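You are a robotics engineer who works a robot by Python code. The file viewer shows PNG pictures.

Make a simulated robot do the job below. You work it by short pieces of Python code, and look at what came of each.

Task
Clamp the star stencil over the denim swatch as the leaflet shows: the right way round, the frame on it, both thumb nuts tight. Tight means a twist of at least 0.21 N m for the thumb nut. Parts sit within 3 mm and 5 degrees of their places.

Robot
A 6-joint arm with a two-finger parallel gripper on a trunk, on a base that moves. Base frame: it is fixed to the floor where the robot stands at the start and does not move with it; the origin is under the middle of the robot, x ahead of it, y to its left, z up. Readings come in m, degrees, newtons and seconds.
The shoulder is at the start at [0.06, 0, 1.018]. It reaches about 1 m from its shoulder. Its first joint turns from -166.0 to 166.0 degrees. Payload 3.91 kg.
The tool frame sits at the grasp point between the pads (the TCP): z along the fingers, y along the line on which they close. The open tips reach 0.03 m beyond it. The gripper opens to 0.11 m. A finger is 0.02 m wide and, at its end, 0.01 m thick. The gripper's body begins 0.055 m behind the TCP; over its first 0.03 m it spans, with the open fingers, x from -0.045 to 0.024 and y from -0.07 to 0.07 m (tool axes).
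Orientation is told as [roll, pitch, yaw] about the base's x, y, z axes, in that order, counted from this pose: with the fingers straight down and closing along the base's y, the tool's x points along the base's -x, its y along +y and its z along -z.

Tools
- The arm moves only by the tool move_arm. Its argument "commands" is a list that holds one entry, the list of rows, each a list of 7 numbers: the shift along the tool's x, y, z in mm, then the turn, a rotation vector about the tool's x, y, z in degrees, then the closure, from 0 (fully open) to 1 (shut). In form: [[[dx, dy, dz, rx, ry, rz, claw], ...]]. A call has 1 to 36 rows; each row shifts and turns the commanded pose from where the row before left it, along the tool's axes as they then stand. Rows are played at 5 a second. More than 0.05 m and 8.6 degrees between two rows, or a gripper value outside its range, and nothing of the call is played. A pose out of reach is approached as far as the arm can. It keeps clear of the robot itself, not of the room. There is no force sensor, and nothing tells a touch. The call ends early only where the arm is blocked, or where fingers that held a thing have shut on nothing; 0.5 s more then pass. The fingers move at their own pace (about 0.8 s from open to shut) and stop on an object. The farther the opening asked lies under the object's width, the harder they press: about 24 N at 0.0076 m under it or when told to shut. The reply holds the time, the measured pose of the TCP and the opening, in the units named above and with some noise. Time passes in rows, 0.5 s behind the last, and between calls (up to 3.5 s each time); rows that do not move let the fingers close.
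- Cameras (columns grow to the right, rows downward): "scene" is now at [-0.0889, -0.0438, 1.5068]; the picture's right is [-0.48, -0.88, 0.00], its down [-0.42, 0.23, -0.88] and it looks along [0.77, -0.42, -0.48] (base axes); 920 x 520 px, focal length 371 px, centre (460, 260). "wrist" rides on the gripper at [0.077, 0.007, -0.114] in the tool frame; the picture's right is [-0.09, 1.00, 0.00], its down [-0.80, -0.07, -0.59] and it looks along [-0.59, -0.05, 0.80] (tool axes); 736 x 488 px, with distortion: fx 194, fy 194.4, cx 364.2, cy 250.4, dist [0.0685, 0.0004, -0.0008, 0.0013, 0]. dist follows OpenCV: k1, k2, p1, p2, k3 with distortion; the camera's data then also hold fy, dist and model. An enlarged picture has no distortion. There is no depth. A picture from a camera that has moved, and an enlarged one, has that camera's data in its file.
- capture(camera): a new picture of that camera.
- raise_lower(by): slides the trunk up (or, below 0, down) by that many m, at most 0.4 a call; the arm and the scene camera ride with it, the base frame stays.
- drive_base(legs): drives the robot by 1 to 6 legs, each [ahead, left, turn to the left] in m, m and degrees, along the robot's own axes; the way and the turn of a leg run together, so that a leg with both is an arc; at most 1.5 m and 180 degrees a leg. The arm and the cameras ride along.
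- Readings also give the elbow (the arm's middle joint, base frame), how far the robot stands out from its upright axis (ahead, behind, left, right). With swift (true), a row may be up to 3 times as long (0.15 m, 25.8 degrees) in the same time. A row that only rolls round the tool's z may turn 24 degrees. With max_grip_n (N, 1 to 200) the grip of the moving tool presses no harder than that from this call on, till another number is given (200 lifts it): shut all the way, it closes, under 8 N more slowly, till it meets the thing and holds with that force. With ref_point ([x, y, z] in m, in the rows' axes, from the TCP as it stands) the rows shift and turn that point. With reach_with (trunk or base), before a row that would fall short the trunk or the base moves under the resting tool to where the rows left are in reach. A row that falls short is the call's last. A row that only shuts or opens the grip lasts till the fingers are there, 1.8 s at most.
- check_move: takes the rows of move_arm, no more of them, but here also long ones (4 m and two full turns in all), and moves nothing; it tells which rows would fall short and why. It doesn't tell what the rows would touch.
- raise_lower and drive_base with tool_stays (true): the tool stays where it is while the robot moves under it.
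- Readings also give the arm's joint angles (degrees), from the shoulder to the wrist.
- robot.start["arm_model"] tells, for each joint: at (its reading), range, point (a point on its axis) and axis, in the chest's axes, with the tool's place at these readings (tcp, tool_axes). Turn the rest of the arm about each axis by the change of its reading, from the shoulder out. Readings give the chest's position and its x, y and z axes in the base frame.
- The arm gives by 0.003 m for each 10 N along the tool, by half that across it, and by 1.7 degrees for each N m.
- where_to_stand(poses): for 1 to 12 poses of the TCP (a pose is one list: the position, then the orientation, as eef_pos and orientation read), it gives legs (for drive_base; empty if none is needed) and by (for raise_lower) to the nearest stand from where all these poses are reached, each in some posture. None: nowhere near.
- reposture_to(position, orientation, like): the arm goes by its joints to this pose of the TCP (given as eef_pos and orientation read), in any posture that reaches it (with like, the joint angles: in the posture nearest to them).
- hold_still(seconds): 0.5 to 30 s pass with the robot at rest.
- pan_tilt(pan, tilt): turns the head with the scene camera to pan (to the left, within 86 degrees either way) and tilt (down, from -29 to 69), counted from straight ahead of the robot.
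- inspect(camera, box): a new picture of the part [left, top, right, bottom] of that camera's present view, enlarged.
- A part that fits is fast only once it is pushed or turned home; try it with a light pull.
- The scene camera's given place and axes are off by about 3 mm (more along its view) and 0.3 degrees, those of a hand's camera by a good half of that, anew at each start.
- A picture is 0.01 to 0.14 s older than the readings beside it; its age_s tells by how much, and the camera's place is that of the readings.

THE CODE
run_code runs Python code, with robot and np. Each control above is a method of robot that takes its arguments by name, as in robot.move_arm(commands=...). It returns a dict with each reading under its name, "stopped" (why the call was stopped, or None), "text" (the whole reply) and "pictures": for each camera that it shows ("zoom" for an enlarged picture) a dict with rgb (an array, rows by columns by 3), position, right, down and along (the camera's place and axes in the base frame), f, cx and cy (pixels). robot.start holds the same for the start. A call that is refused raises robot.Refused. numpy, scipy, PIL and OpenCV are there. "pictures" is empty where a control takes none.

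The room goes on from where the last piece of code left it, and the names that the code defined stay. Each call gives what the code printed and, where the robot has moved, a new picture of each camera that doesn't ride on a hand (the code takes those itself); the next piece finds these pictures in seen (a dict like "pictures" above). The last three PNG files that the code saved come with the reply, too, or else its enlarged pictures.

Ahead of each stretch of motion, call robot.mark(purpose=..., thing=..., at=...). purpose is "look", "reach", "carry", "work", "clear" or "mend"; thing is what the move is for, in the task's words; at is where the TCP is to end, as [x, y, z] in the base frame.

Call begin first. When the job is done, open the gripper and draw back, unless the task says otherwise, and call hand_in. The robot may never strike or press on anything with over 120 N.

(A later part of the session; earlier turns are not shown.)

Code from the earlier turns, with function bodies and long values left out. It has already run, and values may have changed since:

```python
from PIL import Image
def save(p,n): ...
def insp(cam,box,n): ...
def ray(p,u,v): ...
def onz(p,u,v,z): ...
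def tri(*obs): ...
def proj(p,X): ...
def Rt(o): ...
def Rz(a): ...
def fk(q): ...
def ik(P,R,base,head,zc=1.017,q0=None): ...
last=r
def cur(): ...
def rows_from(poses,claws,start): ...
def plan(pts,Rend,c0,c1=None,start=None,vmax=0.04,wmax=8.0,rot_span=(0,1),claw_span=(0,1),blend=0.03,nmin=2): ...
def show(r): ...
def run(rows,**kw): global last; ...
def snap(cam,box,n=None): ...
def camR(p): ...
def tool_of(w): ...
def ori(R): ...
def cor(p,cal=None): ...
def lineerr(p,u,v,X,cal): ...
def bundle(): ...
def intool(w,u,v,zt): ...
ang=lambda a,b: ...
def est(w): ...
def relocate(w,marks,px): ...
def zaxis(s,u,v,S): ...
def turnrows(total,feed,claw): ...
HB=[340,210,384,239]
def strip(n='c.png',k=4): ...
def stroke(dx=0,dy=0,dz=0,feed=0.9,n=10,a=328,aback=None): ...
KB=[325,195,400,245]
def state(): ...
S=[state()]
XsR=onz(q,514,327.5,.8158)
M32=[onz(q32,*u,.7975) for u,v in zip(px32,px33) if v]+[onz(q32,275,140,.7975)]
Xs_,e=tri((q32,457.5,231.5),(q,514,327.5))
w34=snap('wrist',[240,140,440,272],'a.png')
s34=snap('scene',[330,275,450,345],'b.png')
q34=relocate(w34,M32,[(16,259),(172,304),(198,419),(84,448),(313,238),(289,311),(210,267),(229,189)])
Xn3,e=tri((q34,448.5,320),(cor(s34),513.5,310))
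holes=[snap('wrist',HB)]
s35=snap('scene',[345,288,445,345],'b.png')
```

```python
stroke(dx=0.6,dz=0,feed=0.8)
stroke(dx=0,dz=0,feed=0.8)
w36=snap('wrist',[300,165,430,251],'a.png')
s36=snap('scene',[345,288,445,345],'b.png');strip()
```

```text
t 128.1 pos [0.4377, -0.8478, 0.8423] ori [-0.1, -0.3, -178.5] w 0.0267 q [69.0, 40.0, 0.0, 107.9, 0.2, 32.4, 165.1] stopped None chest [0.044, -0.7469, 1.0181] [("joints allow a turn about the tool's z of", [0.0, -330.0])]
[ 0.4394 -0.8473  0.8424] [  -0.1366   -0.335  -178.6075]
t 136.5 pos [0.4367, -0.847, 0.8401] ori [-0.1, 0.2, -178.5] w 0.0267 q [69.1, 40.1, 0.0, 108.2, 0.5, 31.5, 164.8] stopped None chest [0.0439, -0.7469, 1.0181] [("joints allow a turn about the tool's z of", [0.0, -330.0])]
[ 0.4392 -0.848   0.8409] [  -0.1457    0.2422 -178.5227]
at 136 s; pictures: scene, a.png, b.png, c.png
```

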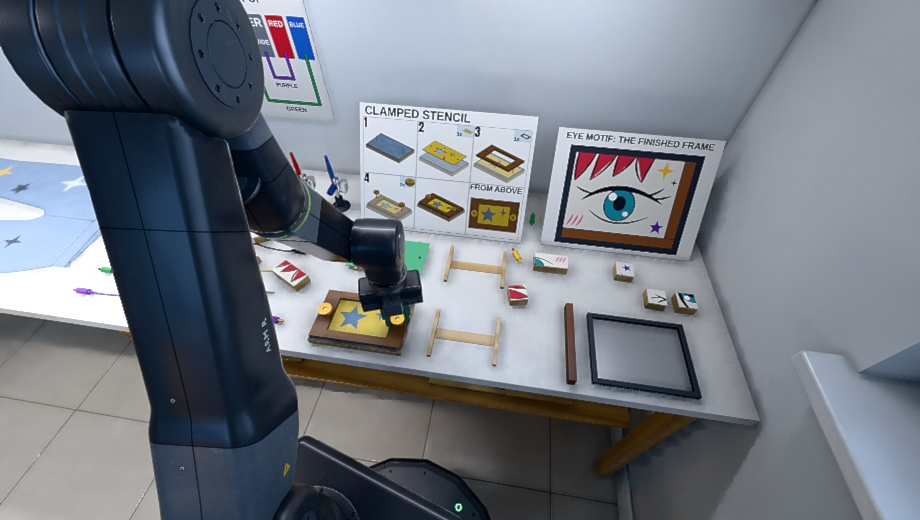

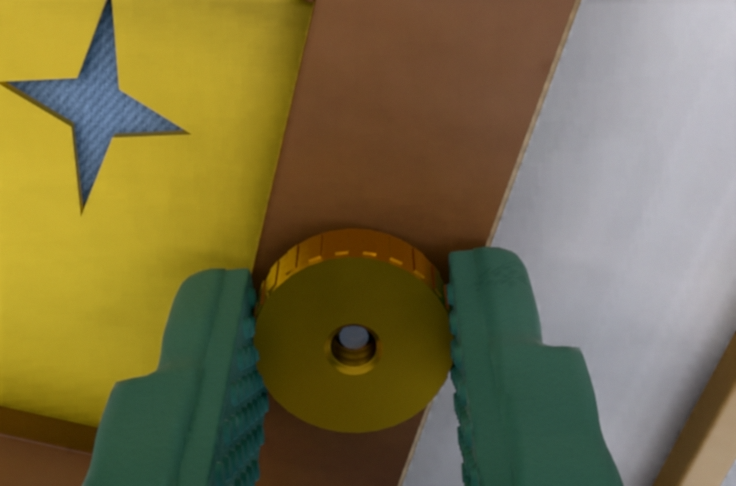

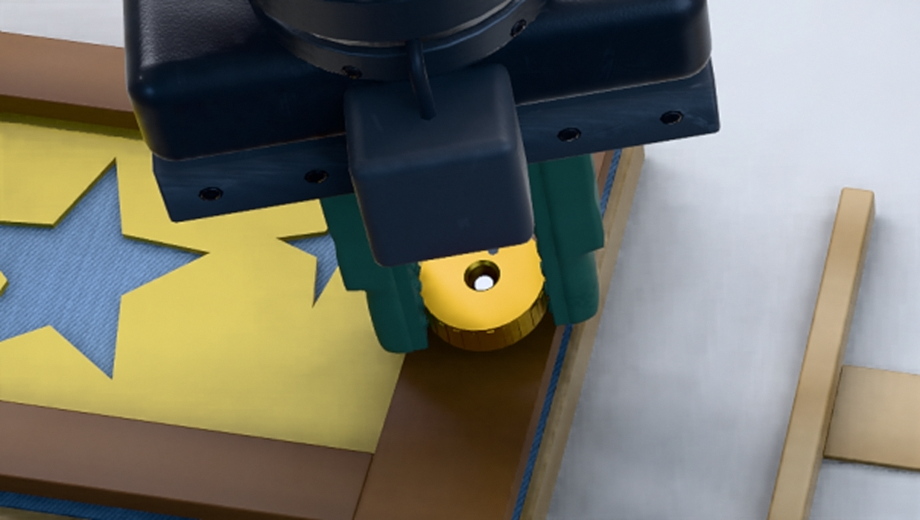

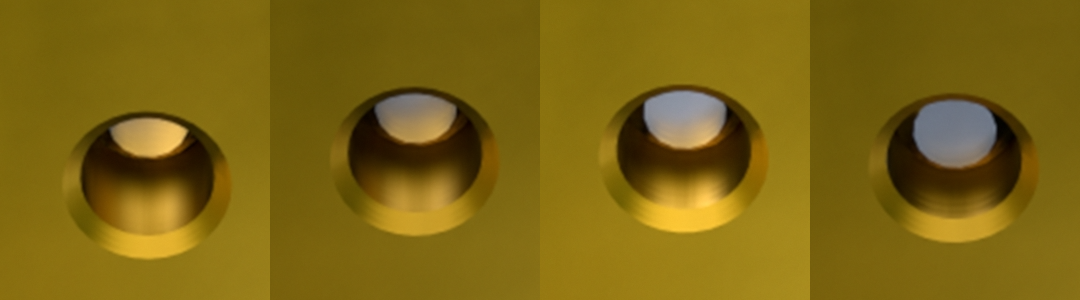

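```python
def state():
    return dict(k=snap('wrist',KB),h=snap('wrist',HB),s=snap('scene',[345,288,445,345]),r={k:v for k,v in last.items() if k!='pictures'})
back=turnrows(-325,0,0.64);back[-1][6]=0.68
run([[0,0,0,0,0,0,0.64],[0.4,0,-0.2,-0.05,-0.08,-7,0.64]]+back+[[0,0,0,0,0,0,1]],max_grip_n=200)
S2=[state()];print(ori(tool_of(S2[-1]['k'])[1]))
run(turnrows(250,0.6,1))
S2.append(state());print(ori(tool_of(S2[-1]['k'])[1]));holes.append(S2[-1]['h'])
save(S2[0]['k'],'a.png');save(S2[1]['k'],'b.png');strip()
```

```text
t 141.2 pos [0.4386, -0.8487, 0.8414] ori [0.0, 0.1, 153.9] w 0.0267 q [69.0, 40.2, 0.0, 108.2, -0.1, 31.4, -166.9] stopped None chest [0.0441, -0.7469, 1.0181] [("joints allow a turn about the tool's z of", [340.0, 0.0])]
[  0.077    0.1181 153.892 ]
t 144.0 pos [0.4379, -0.8471, 0.8399] ori [-0.2, -0.1, -96.0] w 0.0267 q [68.8, 40.3, 0.0, 108.1, -0.1, 31.7, 83.2] stopped None chest [0.0439, -0.7468, 1.0181] [("joints allow a turn about the tool's z of", [90.0, -250.0])]
[ -0.0653  -0.0554 -96.0166]
at 144 s; pictures: scene, a.png, b.png, c.png
```

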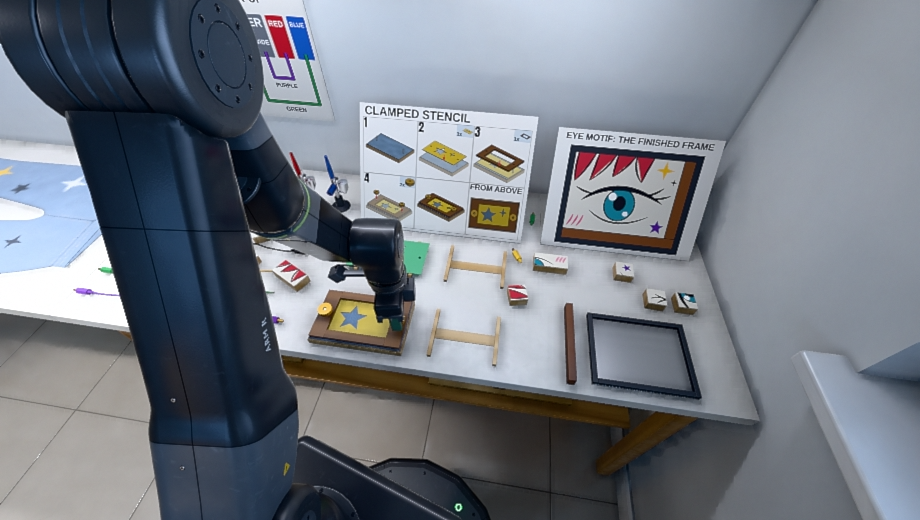

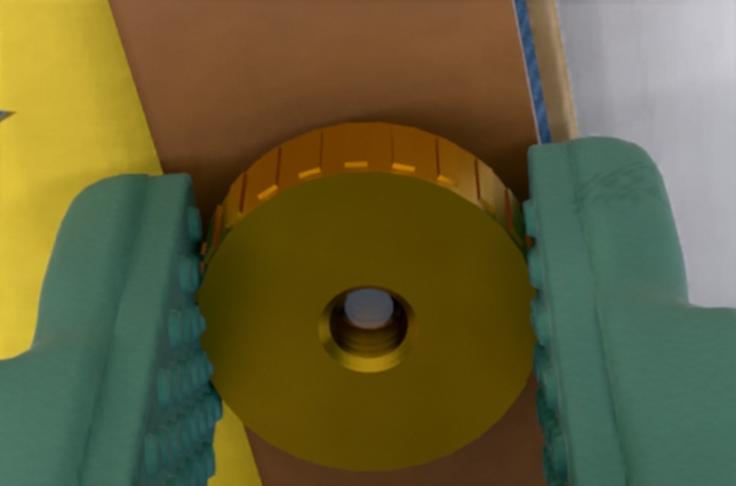

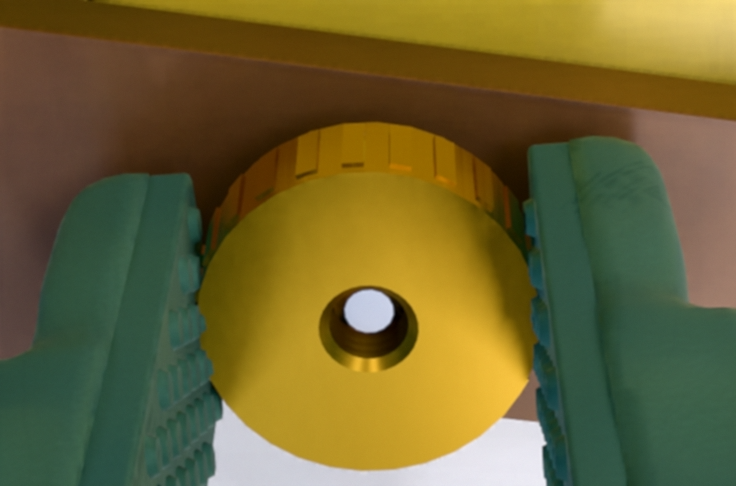

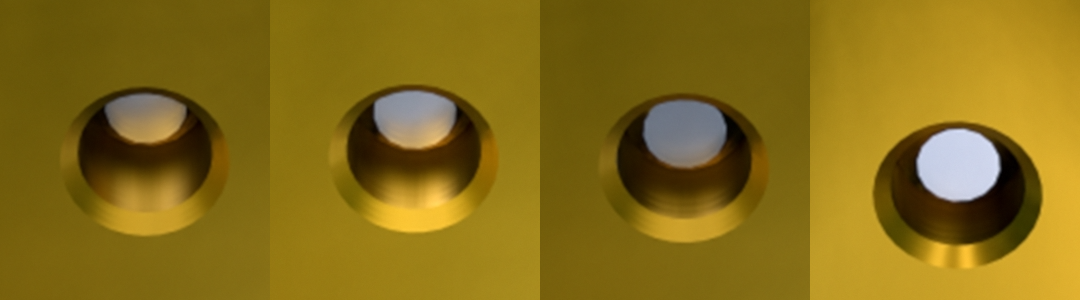

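```python
run([[0,0,0,0,0,a,1] for a in (6,7.5,7.5,7.5,5,4)])
S2.append(state());print(ori(tool_of(S2[-1]['k'])[1]));holes.append(S2[-1]['h'])
save(S2[-1]['k'],'a.png');save(S2[-1]['s'],'b.png');strip()
```

```text
t 145.5 pos [0.4384, -0.848, 0.8396] ori [-0.1, -0.1, -133.1] w 0.0263 q [68.9, 40.3, 0.0, 108.2, -0.1, 31.6, 120.1] stopped None chest [0.044, -0.747, 1.0181] [("joints allow a turn about the tool's z of", [50.0, -290.0])]
[  -0.0304   -0.1367 -133.0662]
at 146 s; pictures: scene, a.png, b.png, c.png
```

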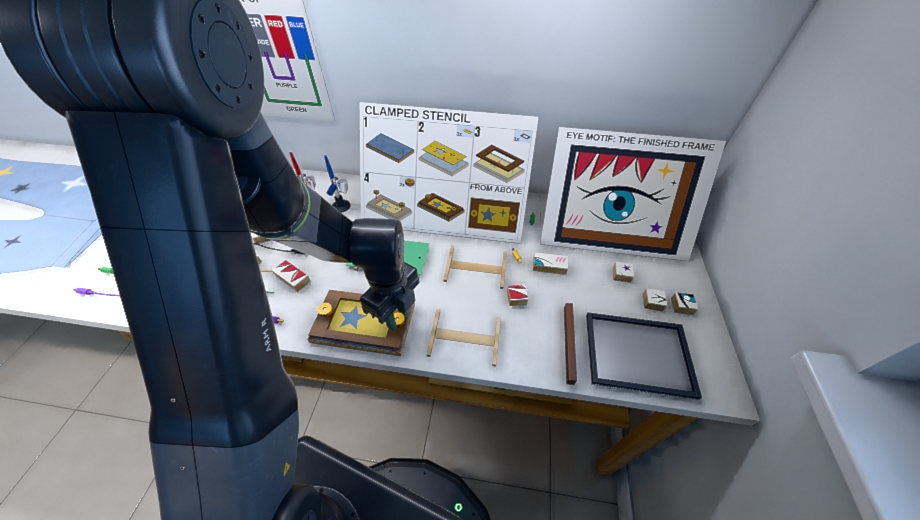

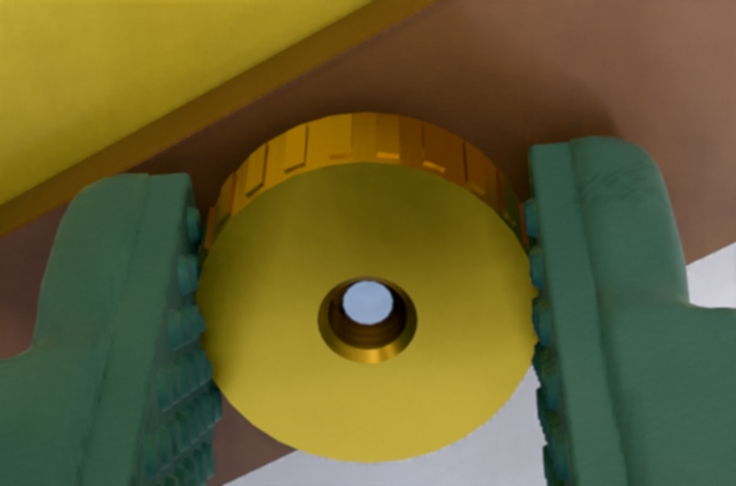

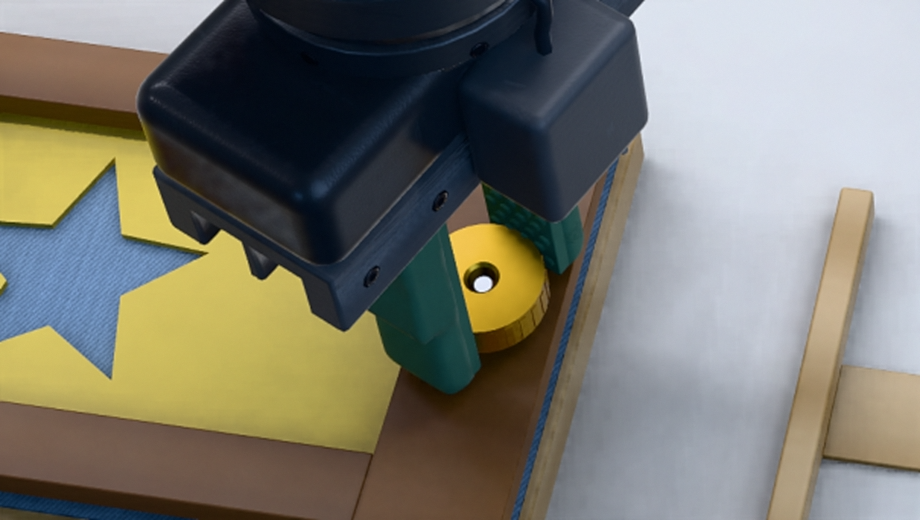

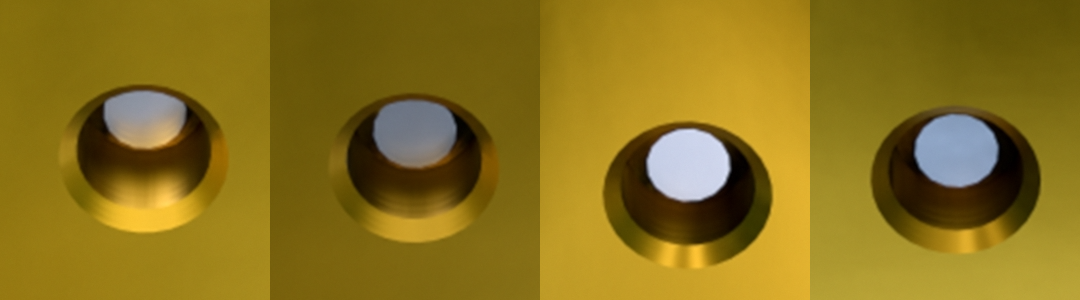

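```python
run([[0,0,0,0,0,3,1]]*4)
S2.append(state());print(ori(tool_of(S2[-1]['k'])[1]));holes.append(S2[-1]['h'])
save(S2[-1]['k'],'a.png');save(S2[-1]['s'],'b.png')
```

```text
t 146.7 pos [0.4363, -0.8488, 0.8408] ori [0.0, -0.5, -145.4] w 0.027 q [68.9, 40.3, 0.0, 108.3, -0.6, 31.6, 132.9] stopped None chest [0.0436, -0.7475, 1.0181] [("joints allow a turn about the tool's z of", [40.0, -300.0])]
[  -0.0002   -0.3232 -145.3879]
at 147 s; pictures: scene, a.png, b.png
```

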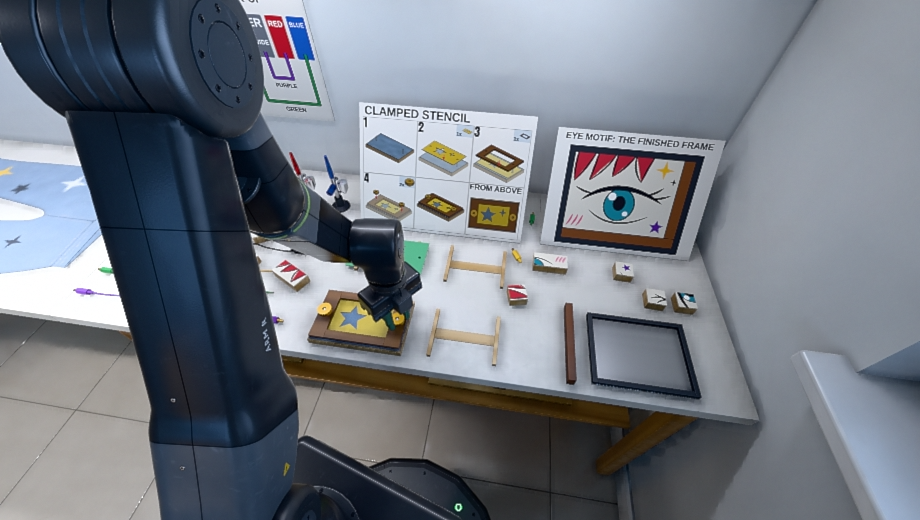

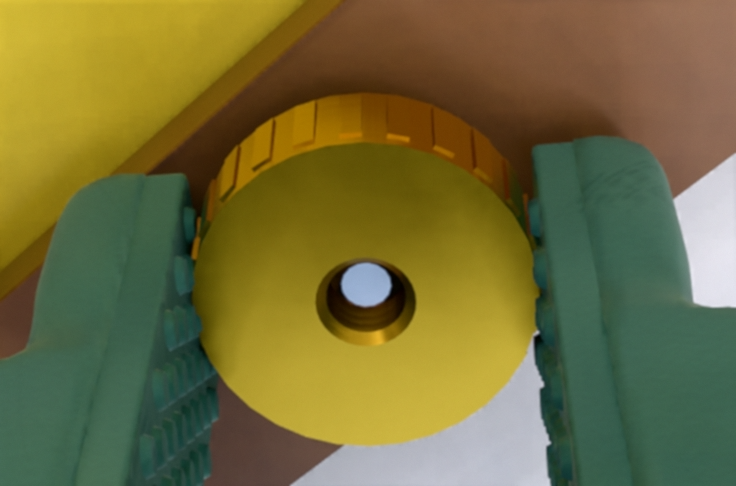

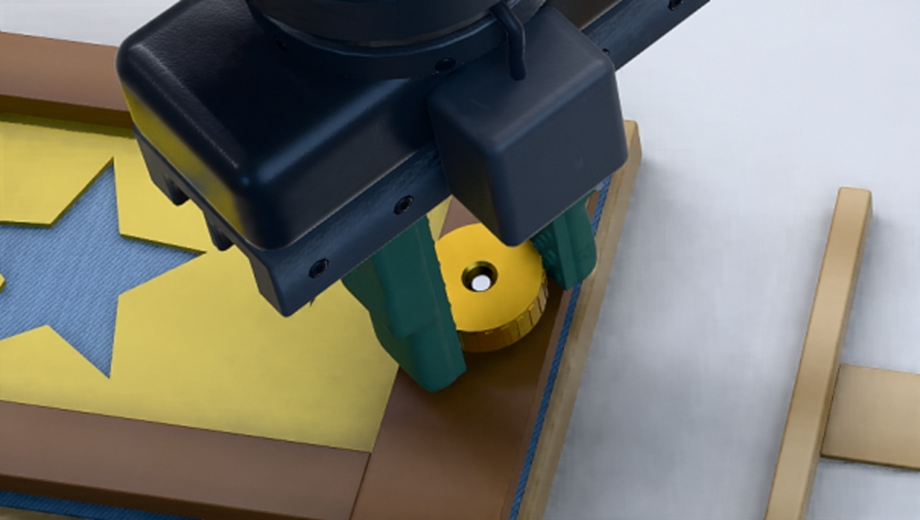

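```python
robot.mark(purpose='clear',thing='thumb nut',at=[0.438,-0.848,0.99])
run([[0,0,0,0,0,0,0.55]])
kk=snap('wrist',KB);print(ori(tool_of(kk)[1]))
p,R=cur()
run(plan([[p[0],p[1],0.99]],R,0.55,0.0,claw_span=(0.15,0.8),vmax=0.035))
f1=snap('scene',[295,283,435,363],'a.png')
f2=snap('scene',[285,280,385,337])
Image.fromarray(np.hstack([S[3]['s']['rgb'][180:360,280:460],f2['rgb'][180:360,280:460]])).resize((1080,540)).save('b.png')
f3=snap('wrist',[270,90,480,230],'c.png')
```

```text
t 147.6 pos [0.4387, -0.8508, 0.8394] ori [0.3, 0.0, -145.9] w 0.049 q [69.0, 40.3, 0.0, 108.3, -0.4, 31.1, 133.0] stopped None chest [0.0434, -0.7468, 1.0188] [("joints allow a turn about the tool's z of", [40.0, -300.0])]
[   0.3287   -0.0309 -145.965 ]
t 150.0 pos [0.4374, -0.8503, 0.989] ori [0.2, 0.1, -145.9] w 0.1101 q [69.1, 21.9, 0.0, 101.8, -0.1, 56.0, 132.7] stopped None chest [0.0429, -0.7467, 1.0188] [("joints allow a turn about the tool's z of", [40.0, -300.0])]
at 150 s; pictures: scene, a.png, b.png, c.png
```

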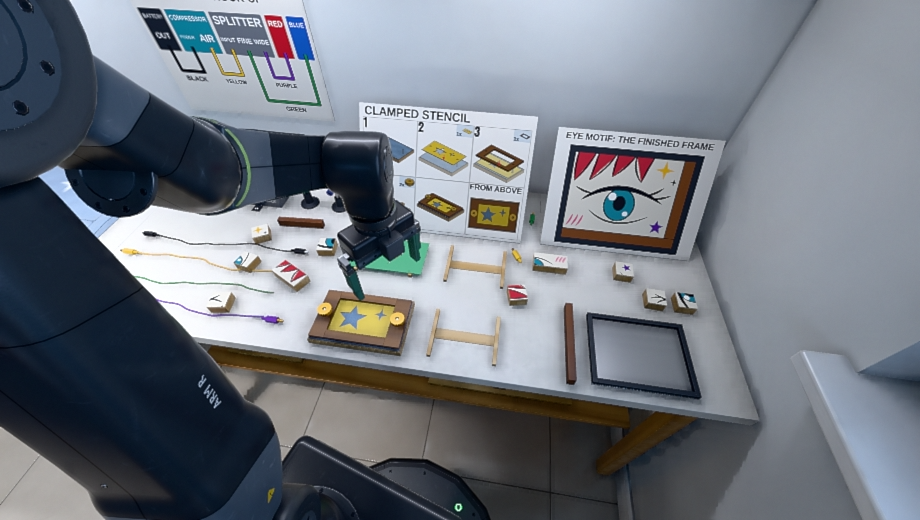

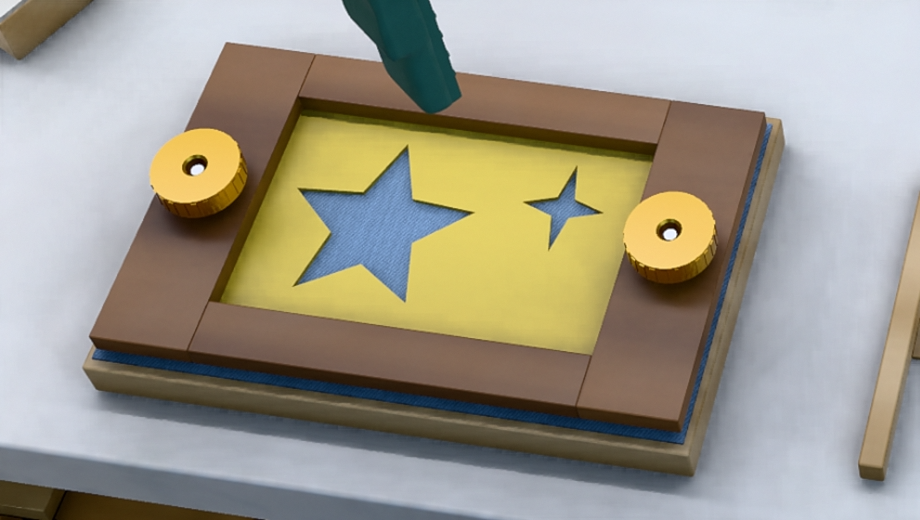

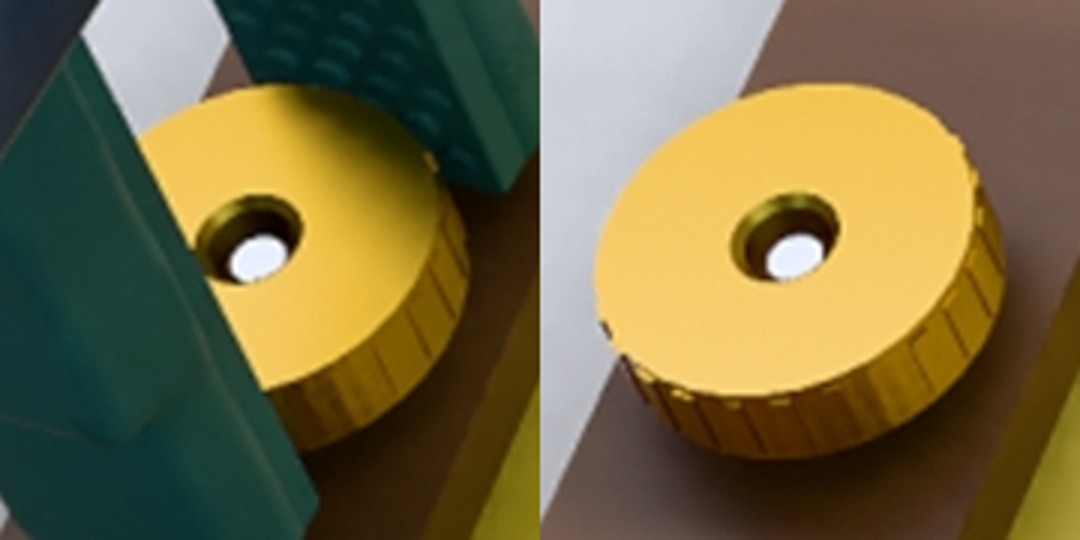

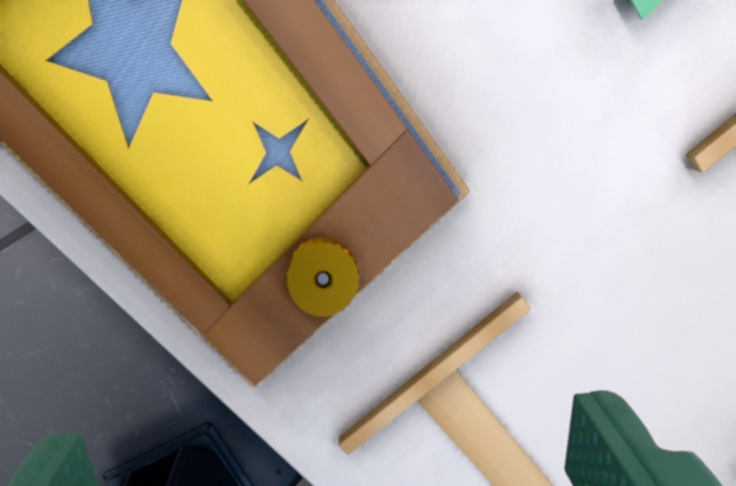

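Request:
hand_in()

```text
Handed in.
```

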